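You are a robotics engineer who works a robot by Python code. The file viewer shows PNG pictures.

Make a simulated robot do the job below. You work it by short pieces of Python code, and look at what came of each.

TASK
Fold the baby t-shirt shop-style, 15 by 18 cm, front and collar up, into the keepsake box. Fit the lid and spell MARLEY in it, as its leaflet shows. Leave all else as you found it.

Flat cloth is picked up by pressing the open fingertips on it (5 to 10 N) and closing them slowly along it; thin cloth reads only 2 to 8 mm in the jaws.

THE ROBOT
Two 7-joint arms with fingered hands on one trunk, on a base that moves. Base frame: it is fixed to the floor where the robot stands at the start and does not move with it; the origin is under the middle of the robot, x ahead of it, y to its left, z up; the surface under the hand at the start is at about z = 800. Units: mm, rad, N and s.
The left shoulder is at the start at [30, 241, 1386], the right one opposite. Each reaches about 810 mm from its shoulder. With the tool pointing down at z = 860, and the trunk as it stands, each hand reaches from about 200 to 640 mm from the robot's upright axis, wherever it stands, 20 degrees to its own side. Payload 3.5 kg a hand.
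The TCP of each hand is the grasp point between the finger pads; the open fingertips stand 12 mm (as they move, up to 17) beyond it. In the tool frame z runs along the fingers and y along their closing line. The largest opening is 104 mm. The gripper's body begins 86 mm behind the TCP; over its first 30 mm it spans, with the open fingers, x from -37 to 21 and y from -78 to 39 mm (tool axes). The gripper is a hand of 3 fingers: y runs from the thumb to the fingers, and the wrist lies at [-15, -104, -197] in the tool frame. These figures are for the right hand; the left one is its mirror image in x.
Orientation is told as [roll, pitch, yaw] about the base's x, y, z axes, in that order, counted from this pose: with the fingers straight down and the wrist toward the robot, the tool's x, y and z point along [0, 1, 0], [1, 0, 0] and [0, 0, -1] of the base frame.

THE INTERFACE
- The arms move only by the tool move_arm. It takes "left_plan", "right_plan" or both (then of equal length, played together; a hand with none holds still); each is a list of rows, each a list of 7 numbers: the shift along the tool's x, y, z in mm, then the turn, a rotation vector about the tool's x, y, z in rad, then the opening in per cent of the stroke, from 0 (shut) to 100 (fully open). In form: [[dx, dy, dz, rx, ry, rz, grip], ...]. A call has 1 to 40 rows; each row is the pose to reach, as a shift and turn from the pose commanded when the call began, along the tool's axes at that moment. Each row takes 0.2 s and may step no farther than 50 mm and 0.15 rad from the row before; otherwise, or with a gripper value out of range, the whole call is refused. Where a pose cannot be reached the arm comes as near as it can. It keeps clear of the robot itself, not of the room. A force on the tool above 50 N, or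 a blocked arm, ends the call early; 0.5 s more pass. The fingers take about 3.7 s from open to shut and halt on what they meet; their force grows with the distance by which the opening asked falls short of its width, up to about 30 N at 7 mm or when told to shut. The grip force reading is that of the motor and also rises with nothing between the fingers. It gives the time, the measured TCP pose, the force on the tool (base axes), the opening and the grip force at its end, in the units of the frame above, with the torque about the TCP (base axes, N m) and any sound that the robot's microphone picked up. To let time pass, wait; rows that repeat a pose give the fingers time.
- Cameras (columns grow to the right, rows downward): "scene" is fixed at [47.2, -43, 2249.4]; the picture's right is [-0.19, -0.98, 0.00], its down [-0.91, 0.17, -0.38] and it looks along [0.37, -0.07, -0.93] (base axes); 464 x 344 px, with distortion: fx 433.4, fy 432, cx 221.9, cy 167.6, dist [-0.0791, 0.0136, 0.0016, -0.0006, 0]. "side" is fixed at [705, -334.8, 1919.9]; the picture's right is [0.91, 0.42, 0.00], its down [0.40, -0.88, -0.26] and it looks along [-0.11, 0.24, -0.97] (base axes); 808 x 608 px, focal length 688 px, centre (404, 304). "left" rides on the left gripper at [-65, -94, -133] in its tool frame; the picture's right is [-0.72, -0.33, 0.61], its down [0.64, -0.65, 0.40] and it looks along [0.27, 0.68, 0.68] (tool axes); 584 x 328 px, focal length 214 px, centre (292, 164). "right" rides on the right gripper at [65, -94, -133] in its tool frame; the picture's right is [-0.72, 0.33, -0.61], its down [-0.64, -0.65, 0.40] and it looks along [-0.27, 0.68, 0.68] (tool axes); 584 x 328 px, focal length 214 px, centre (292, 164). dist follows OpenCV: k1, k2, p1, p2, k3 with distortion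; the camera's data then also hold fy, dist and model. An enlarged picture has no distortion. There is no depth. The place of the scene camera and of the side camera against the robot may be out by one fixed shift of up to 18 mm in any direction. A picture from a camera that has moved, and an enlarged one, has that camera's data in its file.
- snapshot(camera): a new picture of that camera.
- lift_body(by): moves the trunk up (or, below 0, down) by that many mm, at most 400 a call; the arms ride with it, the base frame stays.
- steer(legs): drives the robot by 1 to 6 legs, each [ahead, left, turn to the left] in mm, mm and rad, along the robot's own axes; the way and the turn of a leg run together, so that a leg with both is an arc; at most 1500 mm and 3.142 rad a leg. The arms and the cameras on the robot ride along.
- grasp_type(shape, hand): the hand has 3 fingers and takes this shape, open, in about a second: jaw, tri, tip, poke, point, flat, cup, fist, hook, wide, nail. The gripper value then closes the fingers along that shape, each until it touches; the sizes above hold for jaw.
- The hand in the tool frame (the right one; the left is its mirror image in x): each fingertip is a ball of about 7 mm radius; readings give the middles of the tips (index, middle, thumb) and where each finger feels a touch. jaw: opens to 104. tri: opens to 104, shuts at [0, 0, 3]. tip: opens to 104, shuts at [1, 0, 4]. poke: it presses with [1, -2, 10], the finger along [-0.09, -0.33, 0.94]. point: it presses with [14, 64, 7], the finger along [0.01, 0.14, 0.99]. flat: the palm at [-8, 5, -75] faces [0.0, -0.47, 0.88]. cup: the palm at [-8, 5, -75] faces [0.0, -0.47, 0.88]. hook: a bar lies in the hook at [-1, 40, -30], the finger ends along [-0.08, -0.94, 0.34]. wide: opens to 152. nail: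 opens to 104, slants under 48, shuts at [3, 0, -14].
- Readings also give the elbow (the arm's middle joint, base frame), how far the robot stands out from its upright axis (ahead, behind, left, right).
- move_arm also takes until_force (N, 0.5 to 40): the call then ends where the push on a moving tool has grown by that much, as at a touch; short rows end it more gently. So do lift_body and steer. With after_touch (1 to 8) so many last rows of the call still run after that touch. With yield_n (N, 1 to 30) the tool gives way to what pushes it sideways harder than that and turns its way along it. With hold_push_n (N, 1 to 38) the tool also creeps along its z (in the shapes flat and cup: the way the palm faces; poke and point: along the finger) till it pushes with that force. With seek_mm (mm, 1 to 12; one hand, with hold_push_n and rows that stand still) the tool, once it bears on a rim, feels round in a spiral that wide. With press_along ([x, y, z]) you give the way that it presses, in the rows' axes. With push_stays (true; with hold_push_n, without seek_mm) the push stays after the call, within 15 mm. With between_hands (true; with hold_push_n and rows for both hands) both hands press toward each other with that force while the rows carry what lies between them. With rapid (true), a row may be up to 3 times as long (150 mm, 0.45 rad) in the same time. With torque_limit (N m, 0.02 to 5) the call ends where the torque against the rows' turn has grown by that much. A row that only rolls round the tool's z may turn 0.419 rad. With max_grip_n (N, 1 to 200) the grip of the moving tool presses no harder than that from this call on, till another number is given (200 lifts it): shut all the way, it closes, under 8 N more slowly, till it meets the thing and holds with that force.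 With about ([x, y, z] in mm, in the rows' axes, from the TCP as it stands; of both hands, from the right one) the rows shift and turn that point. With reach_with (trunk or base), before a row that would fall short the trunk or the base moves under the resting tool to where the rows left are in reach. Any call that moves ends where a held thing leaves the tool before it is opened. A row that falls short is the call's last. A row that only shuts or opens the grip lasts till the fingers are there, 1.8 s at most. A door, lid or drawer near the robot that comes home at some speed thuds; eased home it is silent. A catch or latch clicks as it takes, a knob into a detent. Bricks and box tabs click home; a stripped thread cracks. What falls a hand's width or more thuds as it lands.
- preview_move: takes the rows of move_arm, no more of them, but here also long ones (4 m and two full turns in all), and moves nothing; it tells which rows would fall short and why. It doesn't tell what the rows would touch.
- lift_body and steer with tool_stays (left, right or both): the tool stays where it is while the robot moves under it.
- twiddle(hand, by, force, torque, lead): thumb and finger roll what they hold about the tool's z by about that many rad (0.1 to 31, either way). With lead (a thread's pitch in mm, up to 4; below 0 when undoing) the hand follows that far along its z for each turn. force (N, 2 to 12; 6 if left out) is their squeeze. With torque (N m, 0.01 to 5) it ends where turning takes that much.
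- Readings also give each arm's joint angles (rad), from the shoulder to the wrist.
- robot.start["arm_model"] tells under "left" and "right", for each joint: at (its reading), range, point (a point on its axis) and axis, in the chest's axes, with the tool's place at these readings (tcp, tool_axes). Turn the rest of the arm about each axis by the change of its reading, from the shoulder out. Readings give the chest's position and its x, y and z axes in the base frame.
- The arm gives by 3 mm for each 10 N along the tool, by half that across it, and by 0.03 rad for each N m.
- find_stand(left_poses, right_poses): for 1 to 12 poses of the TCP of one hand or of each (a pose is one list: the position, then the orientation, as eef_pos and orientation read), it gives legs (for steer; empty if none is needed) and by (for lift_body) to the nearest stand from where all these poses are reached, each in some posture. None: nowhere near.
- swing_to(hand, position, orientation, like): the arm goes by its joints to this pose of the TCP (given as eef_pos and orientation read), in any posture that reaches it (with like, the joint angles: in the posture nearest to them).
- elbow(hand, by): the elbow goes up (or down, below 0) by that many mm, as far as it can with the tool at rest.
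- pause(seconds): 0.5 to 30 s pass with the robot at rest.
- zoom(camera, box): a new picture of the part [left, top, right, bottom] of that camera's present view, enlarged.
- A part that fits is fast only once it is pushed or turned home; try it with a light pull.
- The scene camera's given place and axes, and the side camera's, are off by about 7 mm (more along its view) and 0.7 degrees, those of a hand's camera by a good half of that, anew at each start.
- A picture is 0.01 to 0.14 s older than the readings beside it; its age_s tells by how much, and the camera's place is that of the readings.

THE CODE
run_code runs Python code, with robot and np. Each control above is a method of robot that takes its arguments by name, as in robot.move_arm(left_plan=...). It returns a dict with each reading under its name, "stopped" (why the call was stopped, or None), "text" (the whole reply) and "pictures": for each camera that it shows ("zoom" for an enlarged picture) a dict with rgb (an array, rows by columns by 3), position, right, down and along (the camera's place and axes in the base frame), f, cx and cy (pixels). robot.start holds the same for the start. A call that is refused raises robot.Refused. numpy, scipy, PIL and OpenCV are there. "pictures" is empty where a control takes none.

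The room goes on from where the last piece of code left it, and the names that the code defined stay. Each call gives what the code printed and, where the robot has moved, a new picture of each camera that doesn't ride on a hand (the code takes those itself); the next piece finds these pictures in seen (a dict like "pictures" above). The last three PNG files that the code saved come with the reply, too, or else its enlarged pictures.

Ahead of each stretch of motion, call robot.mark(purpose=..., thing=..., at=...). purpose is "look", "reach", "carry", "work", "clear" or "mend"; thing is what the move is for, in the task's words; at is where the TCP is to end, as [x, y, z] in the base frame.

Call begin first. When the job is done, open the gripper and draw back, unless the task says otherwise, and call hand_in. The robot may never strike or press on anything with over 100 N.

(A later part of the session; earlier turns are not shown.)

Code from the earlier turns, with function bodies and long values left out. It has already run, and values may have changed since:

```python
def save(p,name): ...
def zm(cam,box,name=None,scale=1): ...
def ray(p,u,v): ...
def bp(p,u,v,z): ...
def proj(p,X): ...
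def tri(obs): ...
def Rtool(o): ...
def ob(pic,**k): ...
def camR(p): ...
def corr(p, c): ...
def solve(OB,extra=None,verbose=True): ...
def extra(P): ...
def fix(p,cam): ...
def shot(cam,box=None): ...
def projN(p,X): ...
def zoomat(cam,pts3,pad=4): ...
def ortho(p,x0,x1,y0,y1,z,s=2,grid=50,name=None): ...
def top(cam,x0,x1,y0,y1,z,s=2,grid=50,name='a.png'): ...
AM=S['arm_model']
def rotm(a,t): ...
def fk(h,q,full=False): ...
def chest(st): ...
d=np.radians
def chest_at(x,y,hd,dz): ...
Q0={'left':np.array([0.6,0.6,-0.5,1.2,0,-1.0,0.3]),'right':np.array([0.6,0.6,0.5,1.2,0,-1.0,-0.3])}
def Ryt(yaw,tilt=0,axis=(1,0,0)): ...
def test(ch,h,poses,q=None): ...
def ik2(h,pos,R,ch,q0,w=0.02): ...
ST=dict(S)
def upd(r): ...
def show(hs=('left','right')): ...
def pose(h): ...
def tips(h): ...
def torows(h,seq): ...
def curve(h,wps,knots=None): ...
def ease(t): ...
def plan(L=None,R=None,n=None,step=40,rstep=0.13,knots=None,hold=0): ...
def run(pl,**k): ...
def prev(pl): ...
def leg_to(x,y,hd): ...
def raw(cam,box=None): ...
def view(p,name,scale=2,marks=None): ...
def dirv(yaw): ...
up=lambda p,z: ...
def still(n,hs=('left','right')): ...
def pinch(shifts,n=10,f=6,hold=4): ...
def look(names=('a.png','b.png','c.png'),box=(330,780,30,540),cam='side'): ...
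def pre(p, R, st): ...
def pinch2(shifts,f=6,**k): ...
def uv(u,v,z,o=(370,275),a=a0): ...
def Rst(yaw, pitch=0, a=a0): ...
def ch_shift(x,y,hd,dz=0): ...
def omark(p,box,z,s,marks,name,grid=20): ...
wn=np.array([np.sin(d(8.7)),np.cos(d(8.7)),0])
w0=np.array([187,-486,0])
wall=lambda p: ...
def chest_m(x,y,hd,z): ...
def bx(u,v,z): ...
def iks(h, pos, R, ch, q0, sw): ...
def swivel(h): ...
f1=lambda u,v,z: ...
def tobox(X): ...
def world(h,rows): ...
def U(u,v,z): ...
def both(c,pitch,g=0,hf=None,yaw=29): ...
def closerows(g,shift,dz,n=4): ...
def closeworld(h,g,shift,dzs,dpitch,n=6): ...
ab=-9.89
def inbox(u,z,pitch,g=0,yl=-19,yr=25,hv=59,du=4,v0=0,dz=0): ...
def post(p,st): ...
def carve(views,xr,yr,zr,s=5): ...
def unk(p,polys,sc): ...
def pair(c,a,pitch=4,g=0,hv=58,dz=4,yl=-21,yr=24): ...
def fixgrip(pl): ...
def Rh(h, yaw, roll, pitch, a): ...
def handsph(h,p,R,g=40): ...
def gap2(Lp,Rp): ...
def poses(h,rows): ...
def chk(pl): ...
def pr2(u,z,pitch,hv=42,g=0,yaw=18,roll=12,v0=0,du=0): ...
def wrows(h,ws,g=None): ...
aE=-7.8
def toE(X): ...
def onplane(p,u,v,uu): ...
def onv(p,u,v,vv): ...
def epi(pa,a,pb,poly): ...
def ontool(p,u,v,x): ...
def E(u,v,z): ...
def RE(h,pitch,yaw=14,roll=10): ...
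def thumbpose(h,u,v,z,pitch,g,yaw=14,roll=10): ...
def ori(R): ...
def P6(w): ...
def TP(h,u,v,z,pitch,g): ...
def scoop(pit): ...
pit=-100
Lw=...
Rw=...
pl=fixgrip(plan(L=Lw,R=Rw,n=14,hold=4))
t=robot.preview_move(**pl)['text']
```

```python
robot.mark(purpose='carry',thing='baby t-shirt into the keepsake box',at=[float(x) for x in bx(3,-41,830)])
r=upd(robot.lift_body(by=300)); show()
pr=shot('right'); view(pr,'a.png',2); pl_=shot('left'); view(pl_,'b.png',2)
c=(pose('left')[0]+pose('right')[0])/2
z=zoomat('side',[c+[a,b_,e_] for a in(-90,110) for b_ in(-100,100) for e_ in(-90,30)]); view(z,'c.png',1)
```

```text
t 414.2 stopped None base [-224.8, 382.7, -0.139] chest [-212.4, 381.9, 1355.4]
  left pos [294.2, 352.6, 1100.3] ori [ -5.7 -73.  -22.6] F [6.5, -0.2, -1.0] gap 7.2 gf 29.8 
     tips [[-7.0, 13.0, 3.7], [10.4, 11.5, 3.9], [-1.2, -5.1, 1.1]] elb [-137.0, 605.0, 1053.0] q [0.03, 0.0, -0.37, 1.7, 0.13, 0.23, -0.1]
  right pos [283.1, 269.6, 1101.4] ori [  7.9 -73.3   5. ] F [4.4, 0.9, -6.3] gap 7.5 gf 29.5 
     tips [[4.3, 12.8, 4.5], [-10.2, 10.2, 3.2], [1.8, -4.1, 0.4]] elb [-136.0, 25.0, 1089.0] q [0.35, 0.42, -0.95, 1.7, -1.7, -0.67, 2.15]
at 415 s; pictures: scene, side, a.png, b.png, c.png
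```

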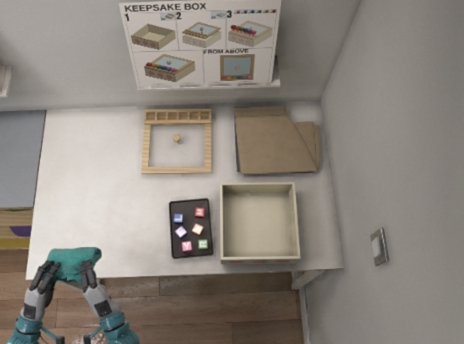

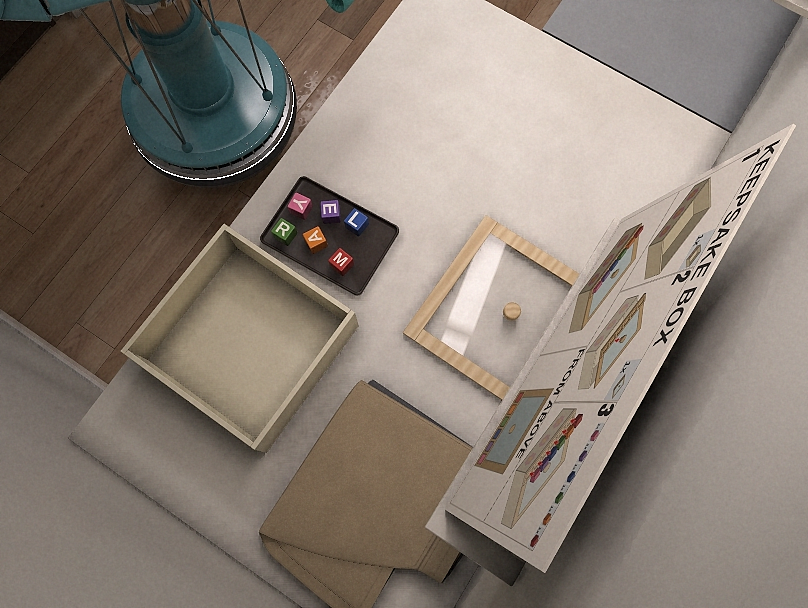

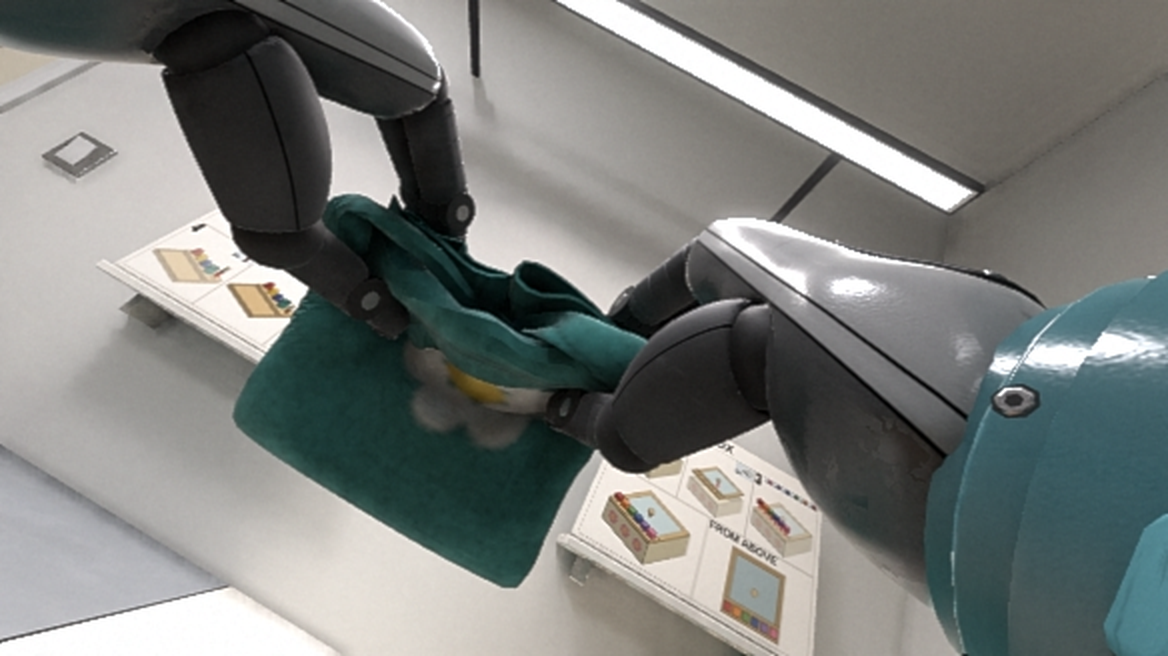

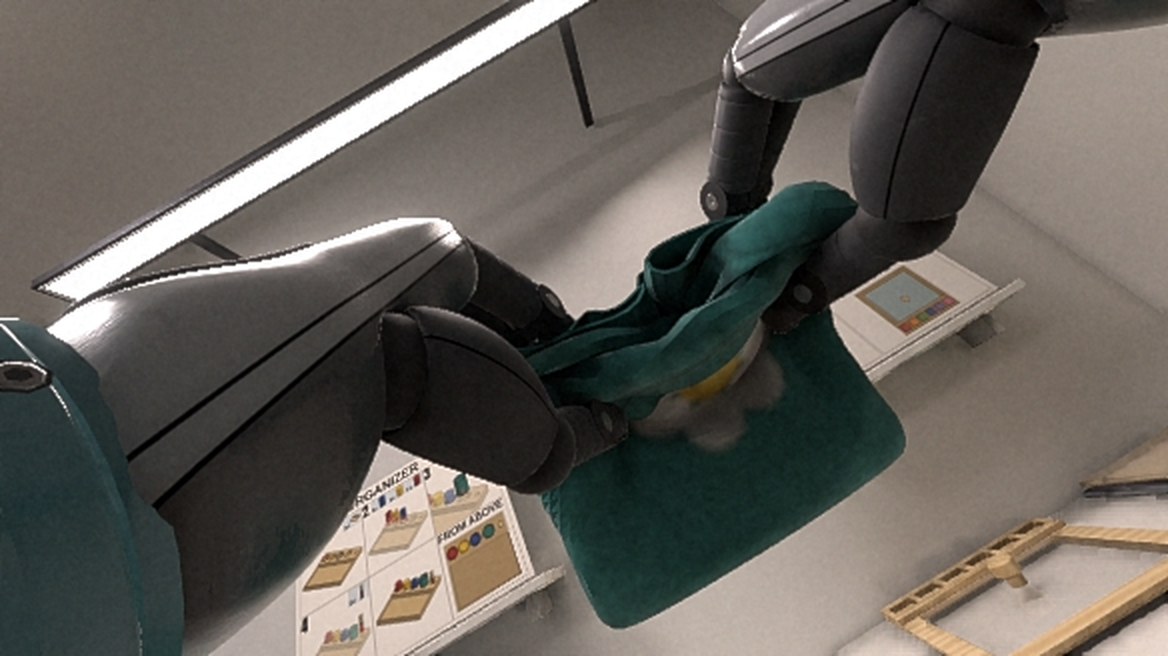

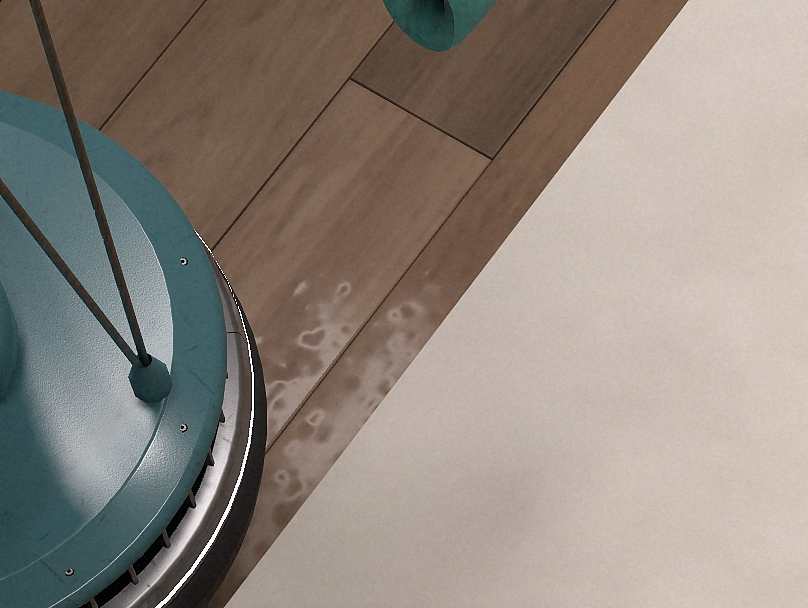

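```python
aH=ab-2.0
def held(u,z,pitch,g=0,v0=-6.5,hv=42,yaw=4,roll=20):
    c=bx(u,v0,z); e=dirv(aH+90)*hv
    return (c+e,Rh('left',yaw,roll,pitch,aH),g),(c-e,Rh('right',yaw,roll,pitch,aH),g)
print(w0,wn,np.linalg.norm(pose('left')[0]-pose('right')[0]))
Ws=[held(-45,1010,5),held(-50,905,18),held(3,828,25),held(55,870,5)]
for st in((12,85,-32),(-20,70,-30),(20,130,-38),(60,110,-35)):
    ch=chest_m(st[0],st[1],d(st[2]),1355); print('stand',st,'edge dist',-toE(np.array([st[0],st[1],0]))[0])
    for h,i in(('right',1),('left',0)):
        for sw in((35,55) if h=='right' else (45,)):
            out=[]
            for w in Ws:
                q,er,w_,Ps=iks(h,w[i][0],w[i][1],ch,Q0[h],sw)
                lo,hi=np.array(AM[h]['range']).T
                out.append('e%.0f sw%.0f m%.2f r%.0f wall%.0f z%.0f q6 %.1f'%(er,w_,np.min(np.minimum(hi-q,q-lo)),np.linalg.norm(Ps[5]-Ps[1]),wall(Ps[3]),Ps[3][2],q[5]))
            print(' ',h,sw,' | '.join(out))
```

```text
[ 187 -486    0] [0.2 1.  0. ] 83.74616409125852
stand (12, 85, -32) edge dist 259.0
  right 35 e0 sw35 m0.66 r399 wall138 z1109 q6 -1.3 | e0 sw35 m0.72 r474 wall159 z1104 q6 -1.3 | e0 sw35 m0.48 r575 wall203 z1155 q6 -1.0 | e0 sw35 m0.60 r548 wall184 z1131 q6 -0.9
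  right 55 e0 sw55 m0.68 r399 wall82 z1157 q6 -1.1 | e0 sw55 m0.91 r474 wall112 z1140 q6 -1.1 | e0 sw55 m0.48 r575 wall190 z1165 q6 -1.0 | e0 sw55 m0.70 r548 wall156 z1151 q6 -0.7
  left 45 e0 sw45 m0.41 r401 wall681 z1131 q6 -1.6 | e0 sw45 m0.55 r462 wall688 z1116 q6 -1.3 | e0 sw45 m0.43 r542 wall651 z1125 q6 -0.9 | e0 sw45 m0.49 r518 wall669 z1120 q6 -1.0
stand (-20, 70, -30) edge dist 289.0
  right 35 e0 sw35 m0.69 r410 wall122 z1112 q6 -1.3 | e0 sw35 m0.74 r484 wall144 z1109 q6 -1.3 | e2 sw35 m0.16 r583 wall211 z1188 q6 -0.9 | e0 sw35 m0.55 r560 wall177 z1142 q6 -0.8
  right 55 e0 sw55 m0.73 r410 wall67 z1159 q6 -1.1 | e0 sw55 m0.90 r484 wall100 z1143 q6 -1.1 | e2 sw55 m0.16 r583 wall211 z1188 q6 -0.9 | e0 sw55 m0.64 r560 wall155 z1159 q6 -0.7
  left 45 e0 sw45 m0.48 r405 wall683 z1132 q6 -1.5 | e0 sw45 m0.57 r468 wall684 z1118 q6 -1.2 | e0 sw45 m0.41 r552 wall634 z1133 q6 -0.9 | e0 sw45 m0.49 r527 wall657 z1126 q6 -0.9
stand (20, 130, -38) edge dist 257.0
  right 35 e0 sw35 m0.68 r441 wall179 z1124 q6 -1.3 | e0 sw35 m0.70 r511 wall202 z1124 q6 -1.3 | e14 sw35 m0.16 r583 wall254 z1192 q6 -0.8 | e1 sw35 m0.16 r583 wall248 z1199 q6 -0.7
  right 55 e0 sw55 m0.89 r441 wall131 z1168 q6 -1.1 | e0 sw55 m0.84 r511 wall164 z1154 q6 -1.1 | e14 sw50 m0.17 r583 wall253 z1191 q6 -0.9 | e1 sw55 m0.16 r583 wall248 z1199 q6 -0.7
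  left 45 e0 sw45 m0.40 r420 wall680 z1137 q6 -1.6 | e0 sw45 m0.52 r476 wall688 z1121 q6 -1.3 | e0 sw45 m0.40 r551 wall653 z1132 q6 -0.9 | e0 sw45 m0.46 r528 wall672 z1126 q6 -1.0
stand (60, 110, -35) edge dist 215.0
  right 35 e0 sw35 m0.63 r389 wall168 z1106 q6 -1.4 | e0 sw35 m0.67 r463 wall186 z1100 q6 -1.3 | e0 sw35 m0.58 r562 wall213 z1135 q6 -1.1 | e0 sw35 m0.66 r535 wall202 z1120 q6 -0.9
  right 55 e0 sw55 m0.64 r389 wall112 z1155 q6 -1.1 | e0 sw55 m0.87 r463 wall137 z1137 q6 -1.1 | e0 sw55 m0.67 r562 wall191 z1150 q6 -1.0 | e0 sw55 m0.78 r535 wall169 z1143 q6 -0.8
  left 45 e0 sw45 m0.33 r405 wall672 z1132 q6 -1.7 | e0 sw45 m0.50 r461 wall687 z1116 q6 -1.3 | e0 sw45 m0.42 r533 wall665 z1119 q6 -1.0 | e0 sw45 m0.47 r510 wall679 z1117 q6 -1.1
at 415 s; pictures: none, as the robot has not moved
```

```python
SB=(64,112,d(-35))
wl,wr=held(-45,1022,5)
Lp=pre(wl[0],wl[1],SB); Rp=pre(wr[0],wr[1],SB)
pl=fixgrip(plan(L=[(Lp[0],Lp[1],0)],R=[(Rp[0],Rp[1],0)],n=14)); chk(pl)
A=poses('left',pl['left_plan']);B=poses('right',pl['right_plan']); print([round(np.linalg.norm(a[0]-b_[0]),1) for a,b_ in zip(A,B)])
t=robot.preview_move(**pl)['text']; print(t[:200])
if t.startswith('every row'):
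    run(pl); show()
    e=post(ST['right_elbow'],SB); print('elbow at stand',e.round(),wall(e))
    pr=shot('right'); view(pr,'a.png',2); pl_=shot('left'); view(pl_,'b.png',2)
```

```text
gap [23, 23, 22, 22, 22, 21, 21, 21, 21, 22, 22, 22, 22, 23, 23]
[np.float64(83.6), np.float64(83.3), np.float64(83.0), np.float64(82.7), np.float64(82.5), np.float64(82.3), np.float64(82.2), np.float64(82.2), np.float64(82.4), np.float64(82.6), np.float64(82.9), np.float64(83.2), np.float64(83.5), np.float64(83.8), np.float64(84.0)]
left hand would fall short: row 15 (row 15: the arm would meet the robot's body; short by 4.0 mm and 0.035 rad; the last pose is in reach with the trunk moved by -50.0 mm; with reach_with the robot lo
at 415 s; pictures: scene, side
```

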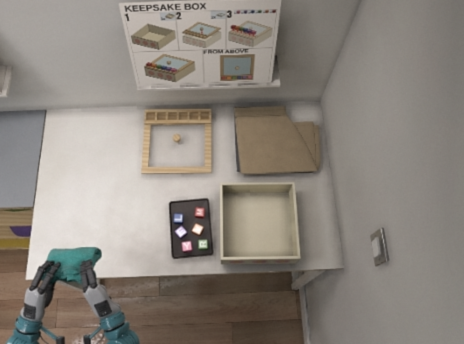

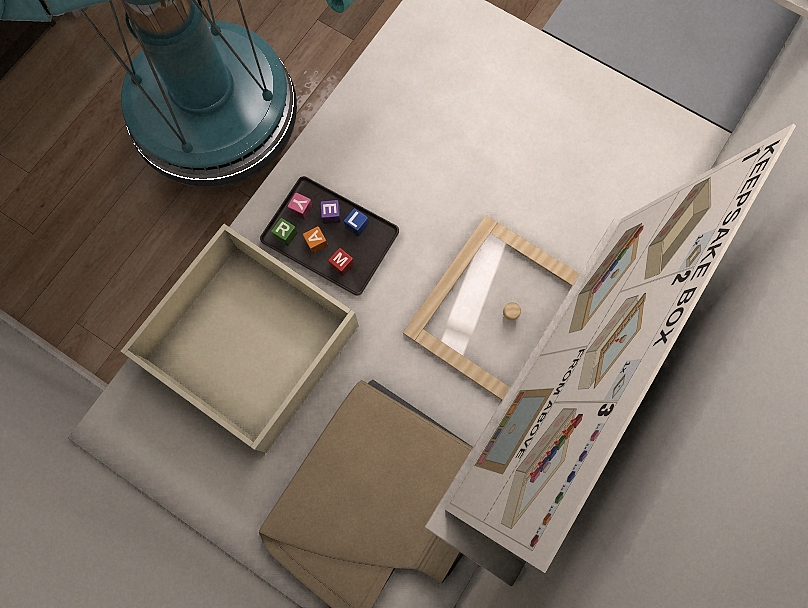

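```python
def tryall(st,Ws,n=30):
    Lw=[(*pre(w[0][0],w[0][1],st),w[0][2]) for w in Ws]; Rw=[(*pre(w[1][0],w[1][1],st),w[1][2]) for w in Ws]
    out={}
    for h,W_ in(('left',Lw),('right',Rw)): out[h+'_plan']=torows(h,W_)
    return robot.preview_move(**out)['text'].split('\nleft fingertips')[0][:420]
Ws=[held(-15,1018,8),held(-45,950,18),held(-45,905,22),held(-20,870,25),held(3,828,25),held(25,862,18,25),held(58,870,5,25),held(58,940,0,25)]
for st in((64,112,-35),(45,110,-33),(40,100,-30),(30,105,-32)):
    print(st,tryall((st[0],st[1],d(st[2])),Ws))
```

```text
(64, 112, -35) left hand would fall short: row 1, 2, 3, 4, 5, 6, 7 (row 1: the arm would meet the robot's body; short by 13.0 mm and 0.122 rad; another posture of the arm reaches the last pose; with reach_with the robot looks for a place from which the rows are in reach)
(45, 110, -33) left hand would fall short: row 1, 2, 3, 4, 5, 6, 7, 8 (row 1: the arm would meet the robot's body; short by 17.0 mm and 0.157 rad; another posture of the arm reaches the last pose; with reach_with the robot looks for a place from which the rows are in reach)
(40, 100, -30) left hand would fall short: row 1, 2, 3, 4, 5, 6, 7, 8 (row 1: the arm would meet the robot's body; short by 23.0 mm and 0.175 rad; another posture of the arm reaches the last pose; with reach_with the robot looks for a place from which the rows are in reach)
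(30, 105, -32) left hand would fall short: row 1, 2, 3, 4, 5, 6, 7, 8 (row 1: the arm would meet the robot's body; short by 19.0 mm and 0.175 rad; another posture of the arm reaches the last pose; with reach_with the robot looks for a place from which the rows are in reach)
at 415 s; pictures: scene, side
```

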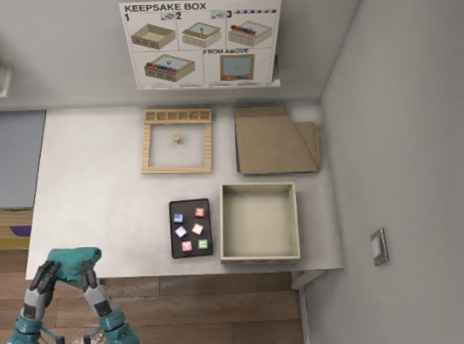

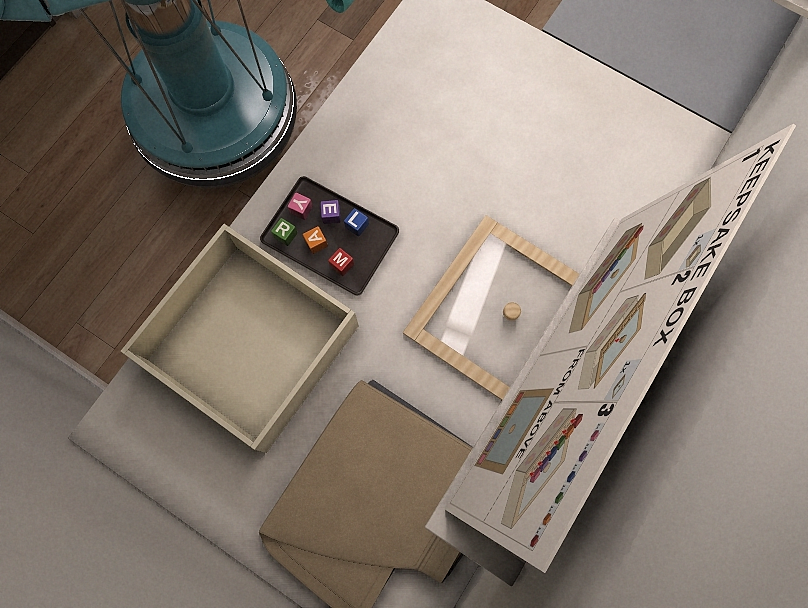

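```python
def held(u,z,pitch,g=0,v0=-6.5,hv=42,yl=18,rl=16,yr=4,rr=16):
    c=bx(u,v0,z); e=dirv(aH+90)*hv
    return (c+e,Rh('left',yl,rl,pitch,aH),g),(c-e,Rh('right',yr,rr,pitch,aH),g)
print(gap2(*held(0,900,0)),gap2(*held(0,900,0,25)))
for pm in(25,15):
  Ws=[held(-15,1018,0),held(-45,950,pm*.6),held(-45,905,pm*.8),held(-20,870,pm),held(3,828,pm),held(25,862,pm*.7,25),held(58,870,5,25),held(58,940,0,25)]
  for st in((64,112,-35),(50,125,-38),(30,105,-34)):
    print(pm,st,tryall((st[0],st[1],d(st[2])),Ws))
```

```text
29.03007209689656 29.03007209689656
25 (64, 112, -35) left hand would fall short: row 2, 3, 4, 5, 6, 7, 8 (row 2: the arm would meet the robot's body; short by 71.0 mm and 0.262 rad; another posture of the arm reaches the last pose; with reach_with the robot looks for a place from which the rows are in reach)
25 (50, 125, -38) left hand would fall short: row 2, 3, 4, 5, 6, 7, 8 (row 2: the arm would meet the robot's body; short by 68.0 mm and 0.244 rad; another posture of the arm reaches the last pose; with reach_with the robot looks for a place from which the rows are in reach)
25 (30, 105, -34) left hand would fall short: row 1, 2, 3, 4, 5, 6, 7, 8 (row 1: the arm would meet the robot's body; short by 6.0 mm and 0.052 rad; another posture of the arm reaches the last pose; with reach_with the robot looks for a place from which the rows are in reach)
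15 (64, 112, -35) left hand would fall short: row 2, 3, 4, 5, 6, 7, 8 (row 2: the arm would meet the robot's body; short by 67.0 mm and 0.157 rad; another posture of the arm reaches the last pose; with reach_with the robot looks for a place from which the rows are in reach)
15 (50, 125, -38) left hand would fall short: row 2, 3, 4, 5, 6, 7, 8 (row 2: the arm would meet the robot's body; short by 60.0 mm and 0.14 rad; another posture of the arm reaches the last pose; with reach_with the robot looks for a place from which the rows are in reach)
15 (30, 105, -34) left hand would fall short: row 1, 2, 3, 4, 5, 6, 7, 8 (row 1: the arm would meet the robot's body; short by 6.0 mm and 0.052 rad; another posture of the arm reaches the last pose; with reach_with the robot looks for a place from which the rows are in reach)
at 415 s; pictures: scene, side
```

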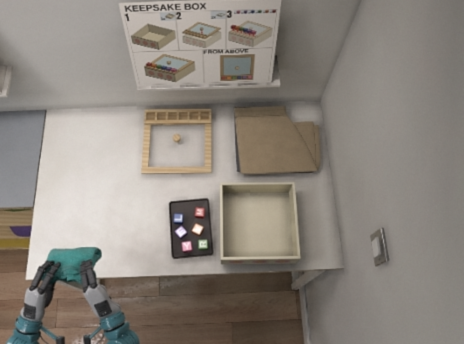

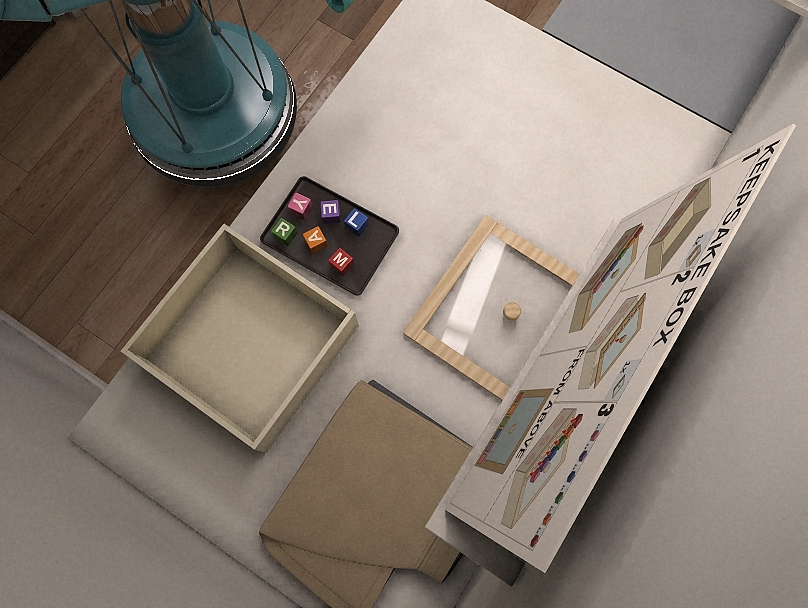

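```python
upd(robot.elbow(hand='left',by=55)); show()
for pm in(25,):
  Ws=[held(-15,1018,0),held(-45,950,pm*.6),held(-45,905,pm*.8),held(-20,870,pm),held(3,828,pm),held(25,862,pm*.7,25),held(58,870,5,25),held(58,940,0,25)]
  for st in((64,112,-35),(50,125,-38),(30,105,-34)):
    print(pm,st,tryall((st[0],st[1],d(st[2])),Ws))
```

```text
t 416.9 stopped None base [-224.9, 382.7, -0.139] chest [-212.7, 381.9, 1354.8]
  left pos [294.0, 352.9, 1101.6] ori [ -5.7 -73.  -22.5] F [7.1, 0.3, -0.8] gap 7.2 gf 30.0 
     tips [[-7.0, 13.0, 3.7], [10.4, 11.5, 3.9], [-1.2, -5.1, 1.1]] elb [-14.0, 715.0, 1107.0] q [0.48, 0.48, -1.14, 1.7, 1.58, 0.81, -1.04]
  right pos [282.7, 269.4, 1102.1] ori [  7.8 -73.3   5. ] F [4.1, 0.6, -6.1] gap 7.5 gf 29.8 
     tips [[4.3, 12.8, 4.5], [-10.2, 10.2, 3.2], [1.8, -4.1, 0.4]] elb [-136.0, 25.0, 1089.0] q [0.35, 0.42, -0.95, 1.7, -1.7, -0.67, 2.14]
25 (64, 112, -35) left hand would fall short: row 2, 3, 4, 5, 6, 7, 8 (row 2: the arm would meet the robot's body; short by 71.0 mm and 0.262 rad; another posture of the arm reaches the last pose; with reach_with the robot looks for a place from which the rows are in reach)
25 (50, 125, -38) left hand would fall short: row 2, 3, 4, 5, 6, 7, 8 (row 2: the arm would meet the robot's body; short by 68.0 mm and 0.244 rad; another posture of the arm reaches the last pose; with reach_with the robot looks for a place from which the rows are in reach)
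right hand would fall short: row 5 (row 5: the arm is stretched; short by 3.0 mm and 0.0 rad; another posture of the arm reaches the last pose; with reach_with the
25 (30, 105, -34) left hand would fall short: row 1, 2, 3, 4, 5, 6, 7, 8 (row 1: the arm would meet the robot's body; short by 6.0 mm and 0.052 rad; another posture of the arm reaches the last pose; with reach_with the robot looks for a place from which the rows are in reach)
at 417 s; pictures: scene, side
```

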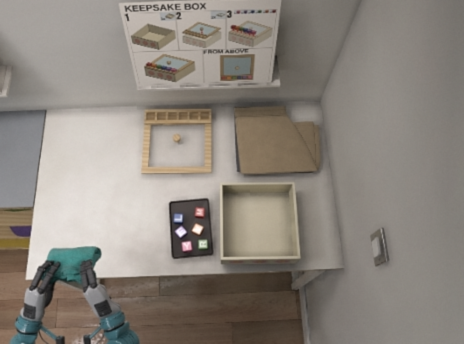

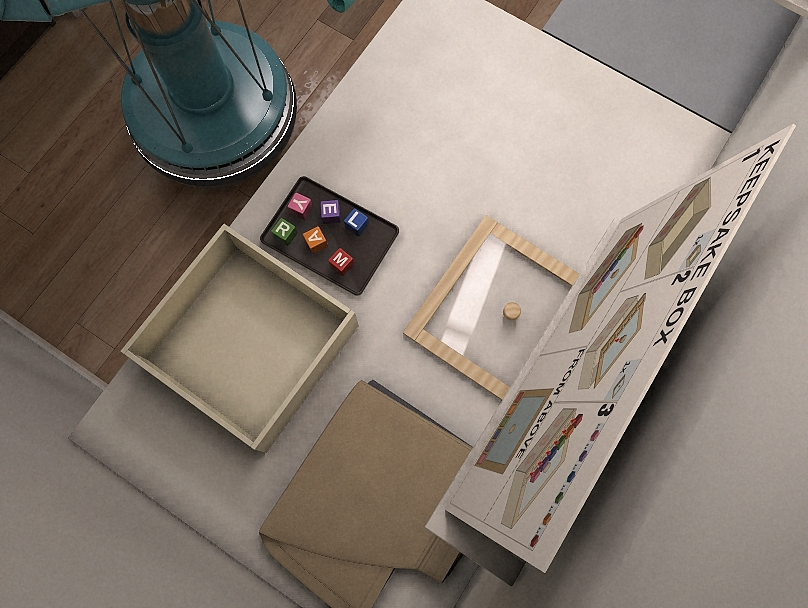

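```python
def chest_now():
    return np.array(ST['chest position'],float),np.array(ST['chest axes'],float).T
ch=chest_now(); qL=np.array(ST['left_joint angles'])
def fkw(h,q,ch):
    x,Rt=fk(h,q); return ch[1]@x+ch[0],ch[1]@Rt
print(fkw('left',qL,ch)[0],pose('left')[0])
pL,RL=pose('left'); pR,RR=pose('right')
wl,wr=held(-15,1018,0); Lp=pre(wl[0],wl[1],SB); Rp=pre(wr[0],wr[1],SB)
W2=[held(-45,905,20),held(3,828,25)]
res=[]
for pit1 in(-73,-62,-52):
  for roll in(5,20,35,50):
    Lw=[(pL,Rh('left',4,roll,pit1,aE),0),(pL+[0,0,-10],Rh('left',4,roll,pit1+22,aE),0),(Lp[0],Lp[1],0)]+[(*pre(w[0][0],w[0][1],SB),0) for w in W2]
    Rw=[(pR,RR,0),(pR+[0,0,-10],RE('right',-50,4,20),0),(Rp[0],Rp[1],0)]+[(*pre(w[1][0],w[1][1],SB),0) for w in W2]
    t=robot.preview_move(left_plan=torows('left',Lw),right_plan=torows('right',Rw))['text']
    print(pit1,roll,t[:70].replace('\n',' '))
```

```text
[ 293.5  352.6 1100.4] [ 294.   352.9 1101.6]
-73 5 left hand would fall short: row 4, 5 (row 4: the arm would meet the ro
-73 20 left hand would fall short: row 4, 5 (row 4: the arm would meet the ro
-73 35 left hand would fall short: row 4, 5 (row 4: the arm would meet the ro
-73 50 every row is in reach left fingertips at the last pose, as now bent (b
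-62 5 left hand would fall short: row 4, 5 (row 4: the arm would meet the ro
-62 20 left hand would fall short: row 4, 5 (row 4: the arm would meet the ro
-62 35 every row is in reach left fingertips at the last pose, as now bent (b
-62 50 every row is in reach left fingertips at the last pose, as now bent (b
-52 5 left hand would fall short: row 4, 5 (row 4: the arm would meet the ro
-52 20 every row is in reach left fingertips at the last pose, as now bent (b
-52 35 every row is in reach left fingertips at the last pose, as now bent (b
-52 50 every row is in reach left fingertips at the last pose, as now bent (b
at 417 s; pictures: scene, side
```

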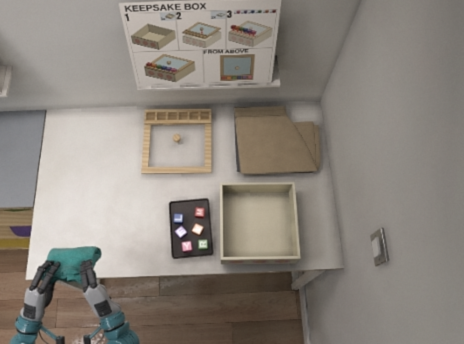

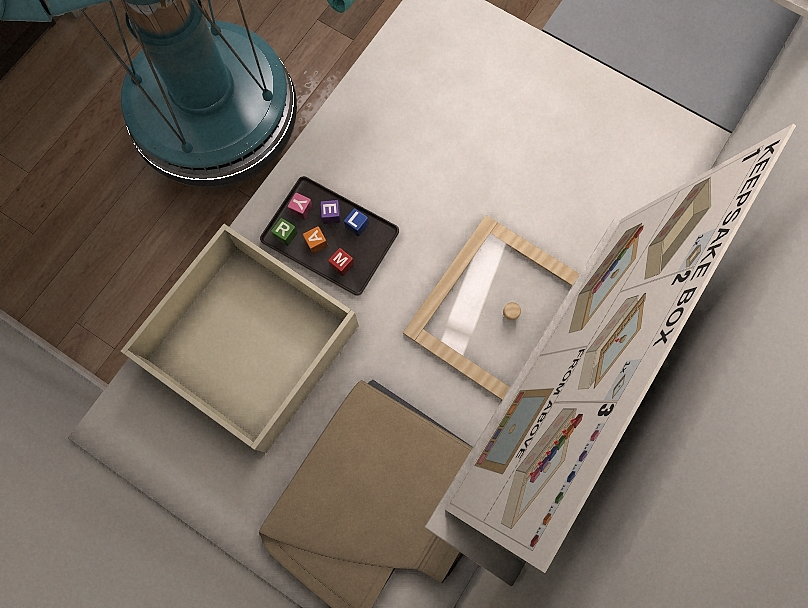

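```python
ok=None
for roll in(28,34,24):
    Lw=[(pL+[0,0,-3],Rh('left',4,roll,-52,aE),0),(pL+[-4,0,-14],Rh('left',8,roll-2,-30,aE),0),(Lp[0],Lp[1],0)]
    Rw=[(pR+[0,0,-3],RE('right',-52,4,20),0),(pR+[-4,0,-14],RE('right',-30,4,18),0),(Rp[0],Rp[1],0)]
    pl=fixgrip(plan(L=Lw,R=Rw,n=16,knots=[0,0.27,0.55,1]))
    A=poses('left',pl['left_plan']);B=poses('right',pl['right_plan'])
    ext={'left_plan':pl['left_plan']+torows('left',[(*pre(w[0][0],w[0][1],SB),0) for w in W2]),'right_plan':pl['right_plan']+torows('right',[(*pre(w[1][0],w[1][1],SB),0) for w in W2])}
    t=robot.preview_move(**ext)['text']; print(roll,len(A),t[:150],[round(float(np.linalg.norm(a[0]-b_[0]))) for a,b_ in zip(A,B)])
    if t.startswith('every row'): ok=pl; break
if ok:
    chk(ok); run(ok); show()
    e=post(ST['right_elbow'],SB); print('elbow at stand',e.round(),wall(e))
    pr=shot('right'); view(pr,'a.png',2); pl_=shot('left'); view(pl_,'b.png',2)
```

```text
28 16 every row is in reach
left fingertips at the last pose, as now bent (base frame): [[217.0, 246.0, 824.0], [215.0, 263.0, 817.0], [201.0, 254.0, 830.0] [84, 84, 84, 84, 84, 84, 84, 84, 84, 84, 83, 83, 82, 83, 83, 84]
gap [25, 28, 32, 36, 42, 43, 42, 41, 39, 38, 35, 33, 31, 29, 29, 29]
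t 422.4 stopped None base [-224.8, 382.7, -0.139] chest [-212.4, 381.7, 1355.2]
  left pos [189.3, 250.0, 1019.3] ori [-15.3  -4.9  -2.3] F [1.9, -2.0, -0.1] gap 5.2 gf 30.1 
     tips [[-7.7, 10.7, 3.3], [10.3, 10.6, 4.0], [-0.5, -7.1, 1.9]] elb [-21.0, 563.0, 1091.0] q [0.49, -0.04, -0.96, 1.79, -0.19, -1.52, 1.15]
  right pos [211.3, 169.3, 1017.9] ori [16.3 -1.4 19. ] F [-0.7, 1.2, 1.8] gap 3.0 gf 30.3 
     tips [[5.6, 10.0, 3.8], [-10.9, 7.4, 2.9], [2.4, -6.5, 1.9]] elb [-95.0, -96.0, 1219.0] q [0.85, 0.88, -1.1, 1.85, 1.05, -0.83, 0.5]
elbow at stand [ -38. -373. 1219.] 77.28512038922605
at 423 s; pictures: scene, side, a.png, b.png
```

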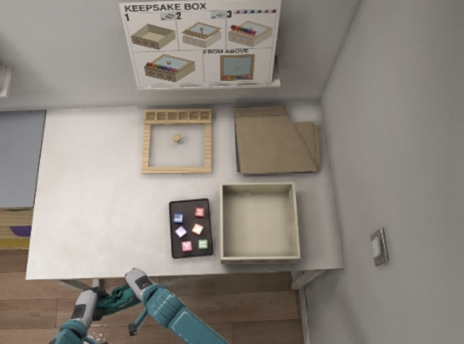

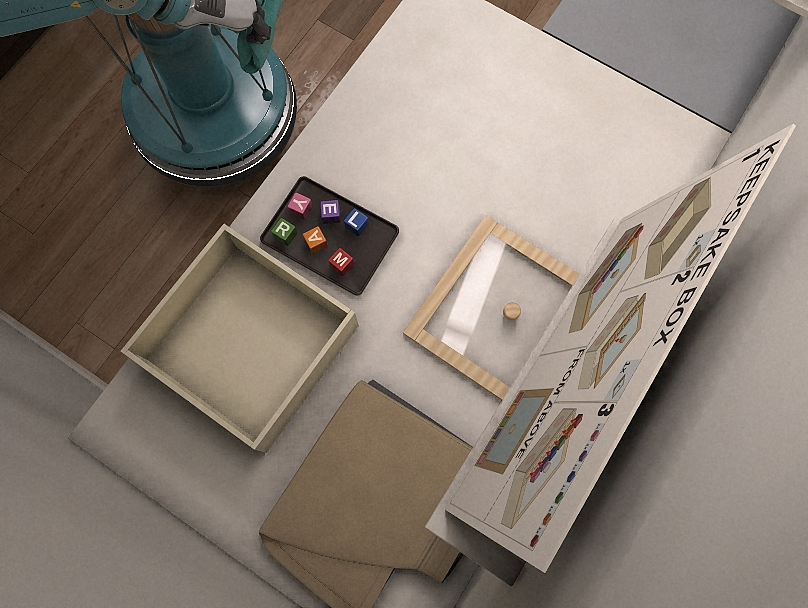

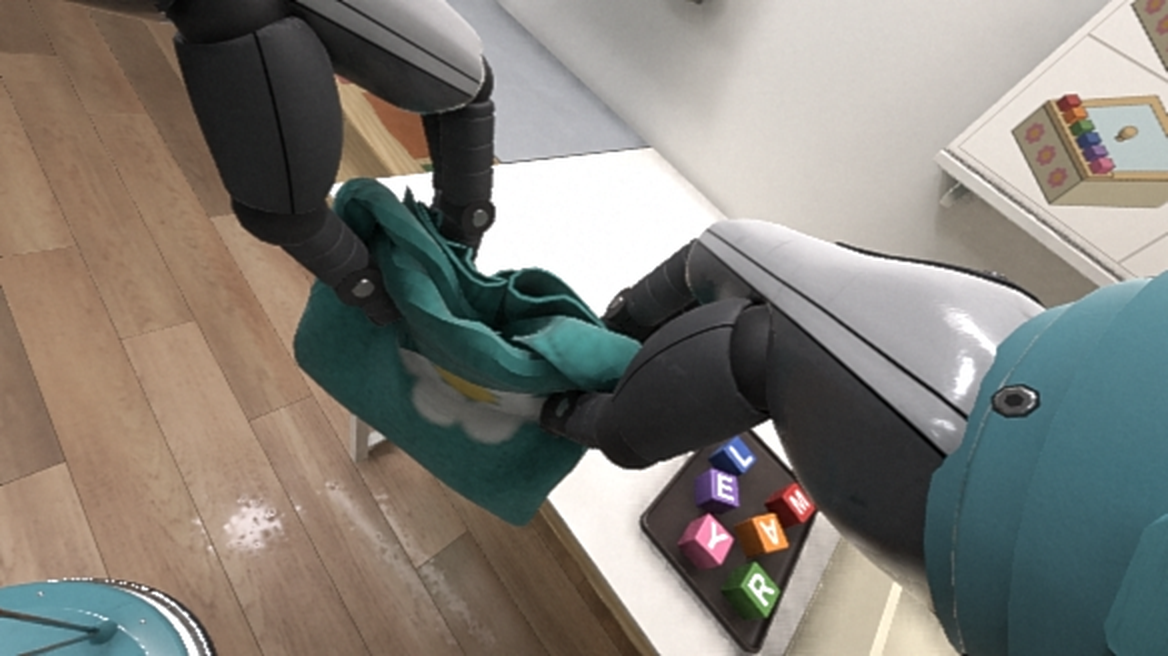

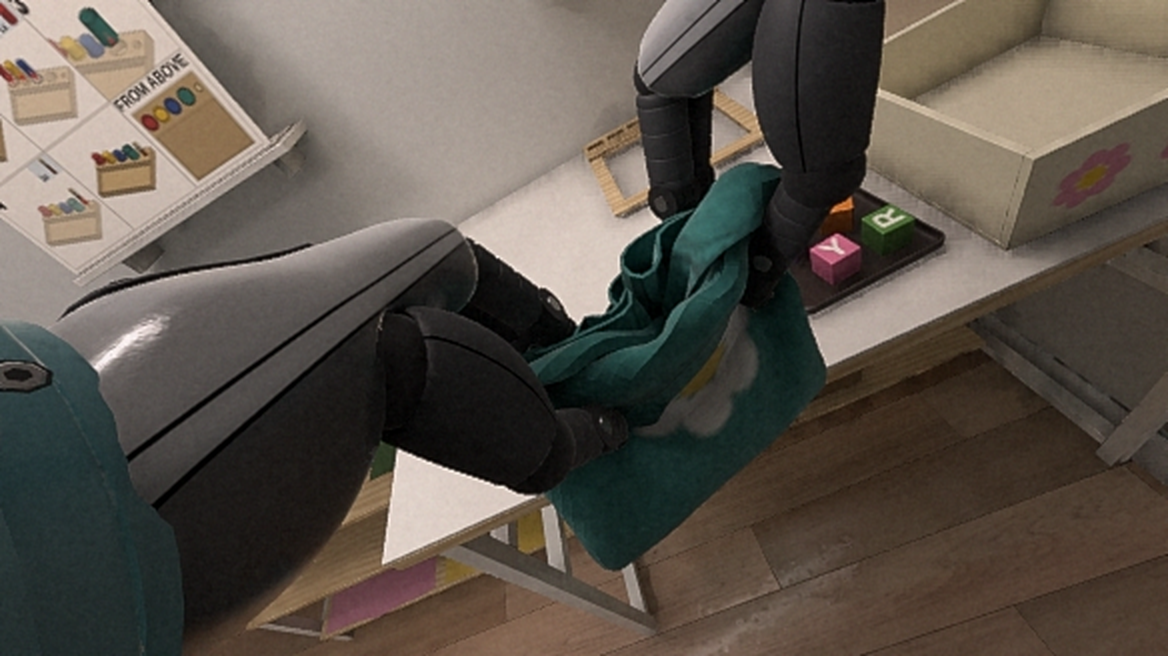

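```python
SB2=(72,130,d(-35))
Ws=[held(-35,965,10),held(-45,905,20),held(-20,870,25),held(3,828,25),held(25,862,18,25),held(58,870,5,25),held(58,940,0,25)]
t=tryall((72,130,d(-35)),Ws); print(t)
if t.startswith('every'):
    upd(robot.elbow(hand='right',by=-60))
    e=post(ST['right_elbow'],SB2); print('elbow at stand',e.round(),wall(e))
    upd(robot.steer(legs=[leg_to(*SB2)])); show(); print(wall(ST['right_elbow']),tobox(pose('left')[0]),tobox(pose('right')[0]))
    pr=shot('right'); view(pr,'a.png',2); pl_=shot('left'); view(pl_,'b.png',2)
```

```text
every row is in reach
elbow at stand [ -29. -317. 1160.] 134.82762007480585
t 426.7 stopped None base [65.1, 126.9, -0.613] chest [79.6, 121.8, 1355.5]
  left pos [377.7, -178.0, 1019.0] ori [-15.3  -4.8 -29.4] F [0.3, -2.6, -0.4] gap 5.2 gf 30.5 
     tips [[-7.7, 10.7, 3.3], [11.5, 9.9, 3.8], [-1.2, -6.4, 2.1]] elb [332.0, 197.0, 1091.0] q [0.48, -0.04, -0.96, 1.79, -0.19, -1.52, 1.15]
  right pos [360.5, -260.1, 1017.7] ori [16.  -1.  -8.1] F [0.2, 1.0, 1.8] gap 2.8 gf 30.0 
     tips [[5.6, 10.0, 3.8], [-10.9, 7.4, 2.9], [2.0, -7.2, 2.0]] elb [-33.0, -319.0, 1160.0] q [0.57, 0.72, -0.68, 1.85, 0.96, -1.08, 0.32]
131.80109864266194 [ -11.6   51.7 1019. ] [ -14.4  -32.2 1017.7]
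at 427 s; pictures: scene, side, a.png, b.png
```

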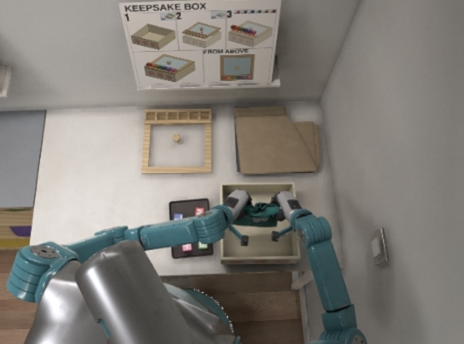

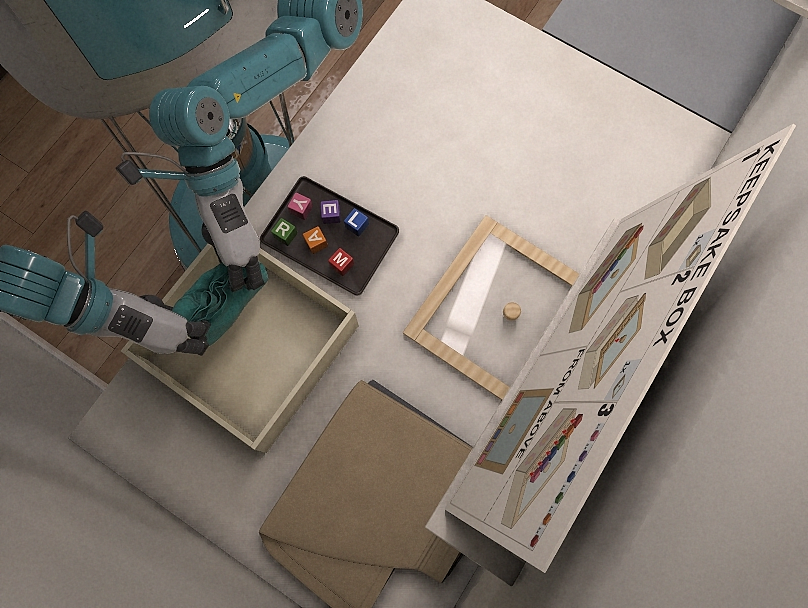

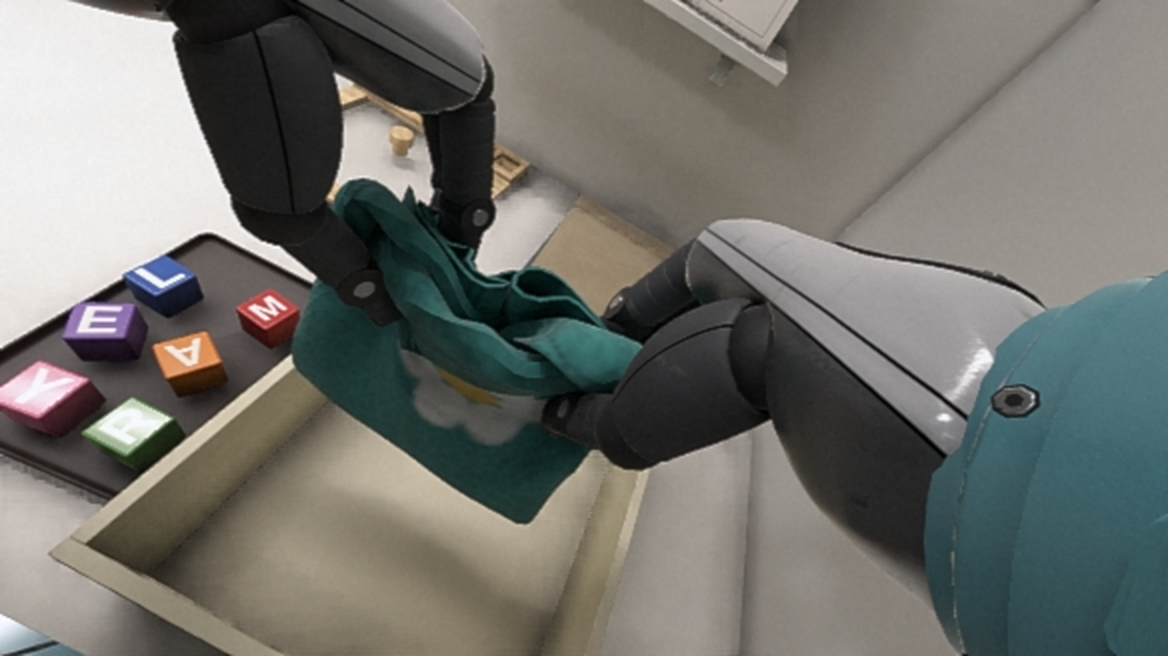

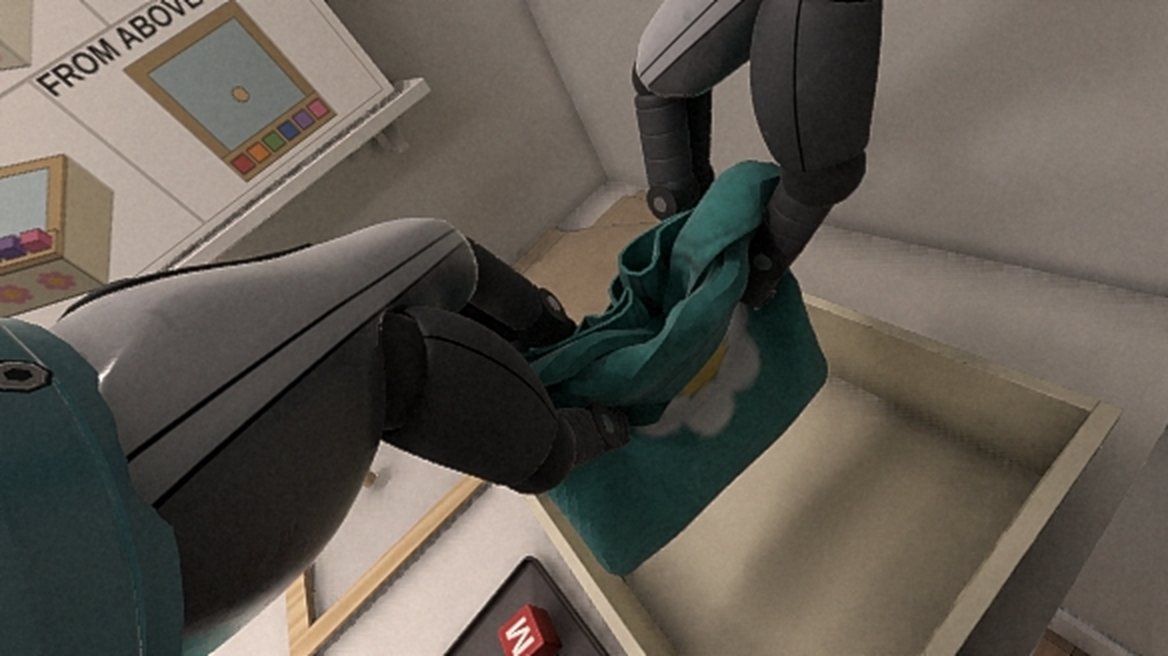

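```python
for a,b_ in(((294,358),(615,573)),((526,522),(827,380))):
    X,e=tri([(pr,a[0]/2,a[1]/2),(pl_,b_[0]/2,b_[1]/2)]); print(tobox(X),np.round(e,1))
z=zoomat('scene',[bx(u,v,zz) for u in(-130,130) for v in(-130,130) for zz in(880,1020)]); view(z,'a.png',2)
z2=zoomat('side',[bx(u,v,zz) for u in(-70,70) for v in(-100,100) for zz in(900,1050)]); view(z2,'b.png',1)
```

```text
[-26.3  94.1 947. ] [0.3 0.3]
[-35.6 -48.  936.1] [0.9 0.9]
at 427 s; pictures: a.png, b.png
```

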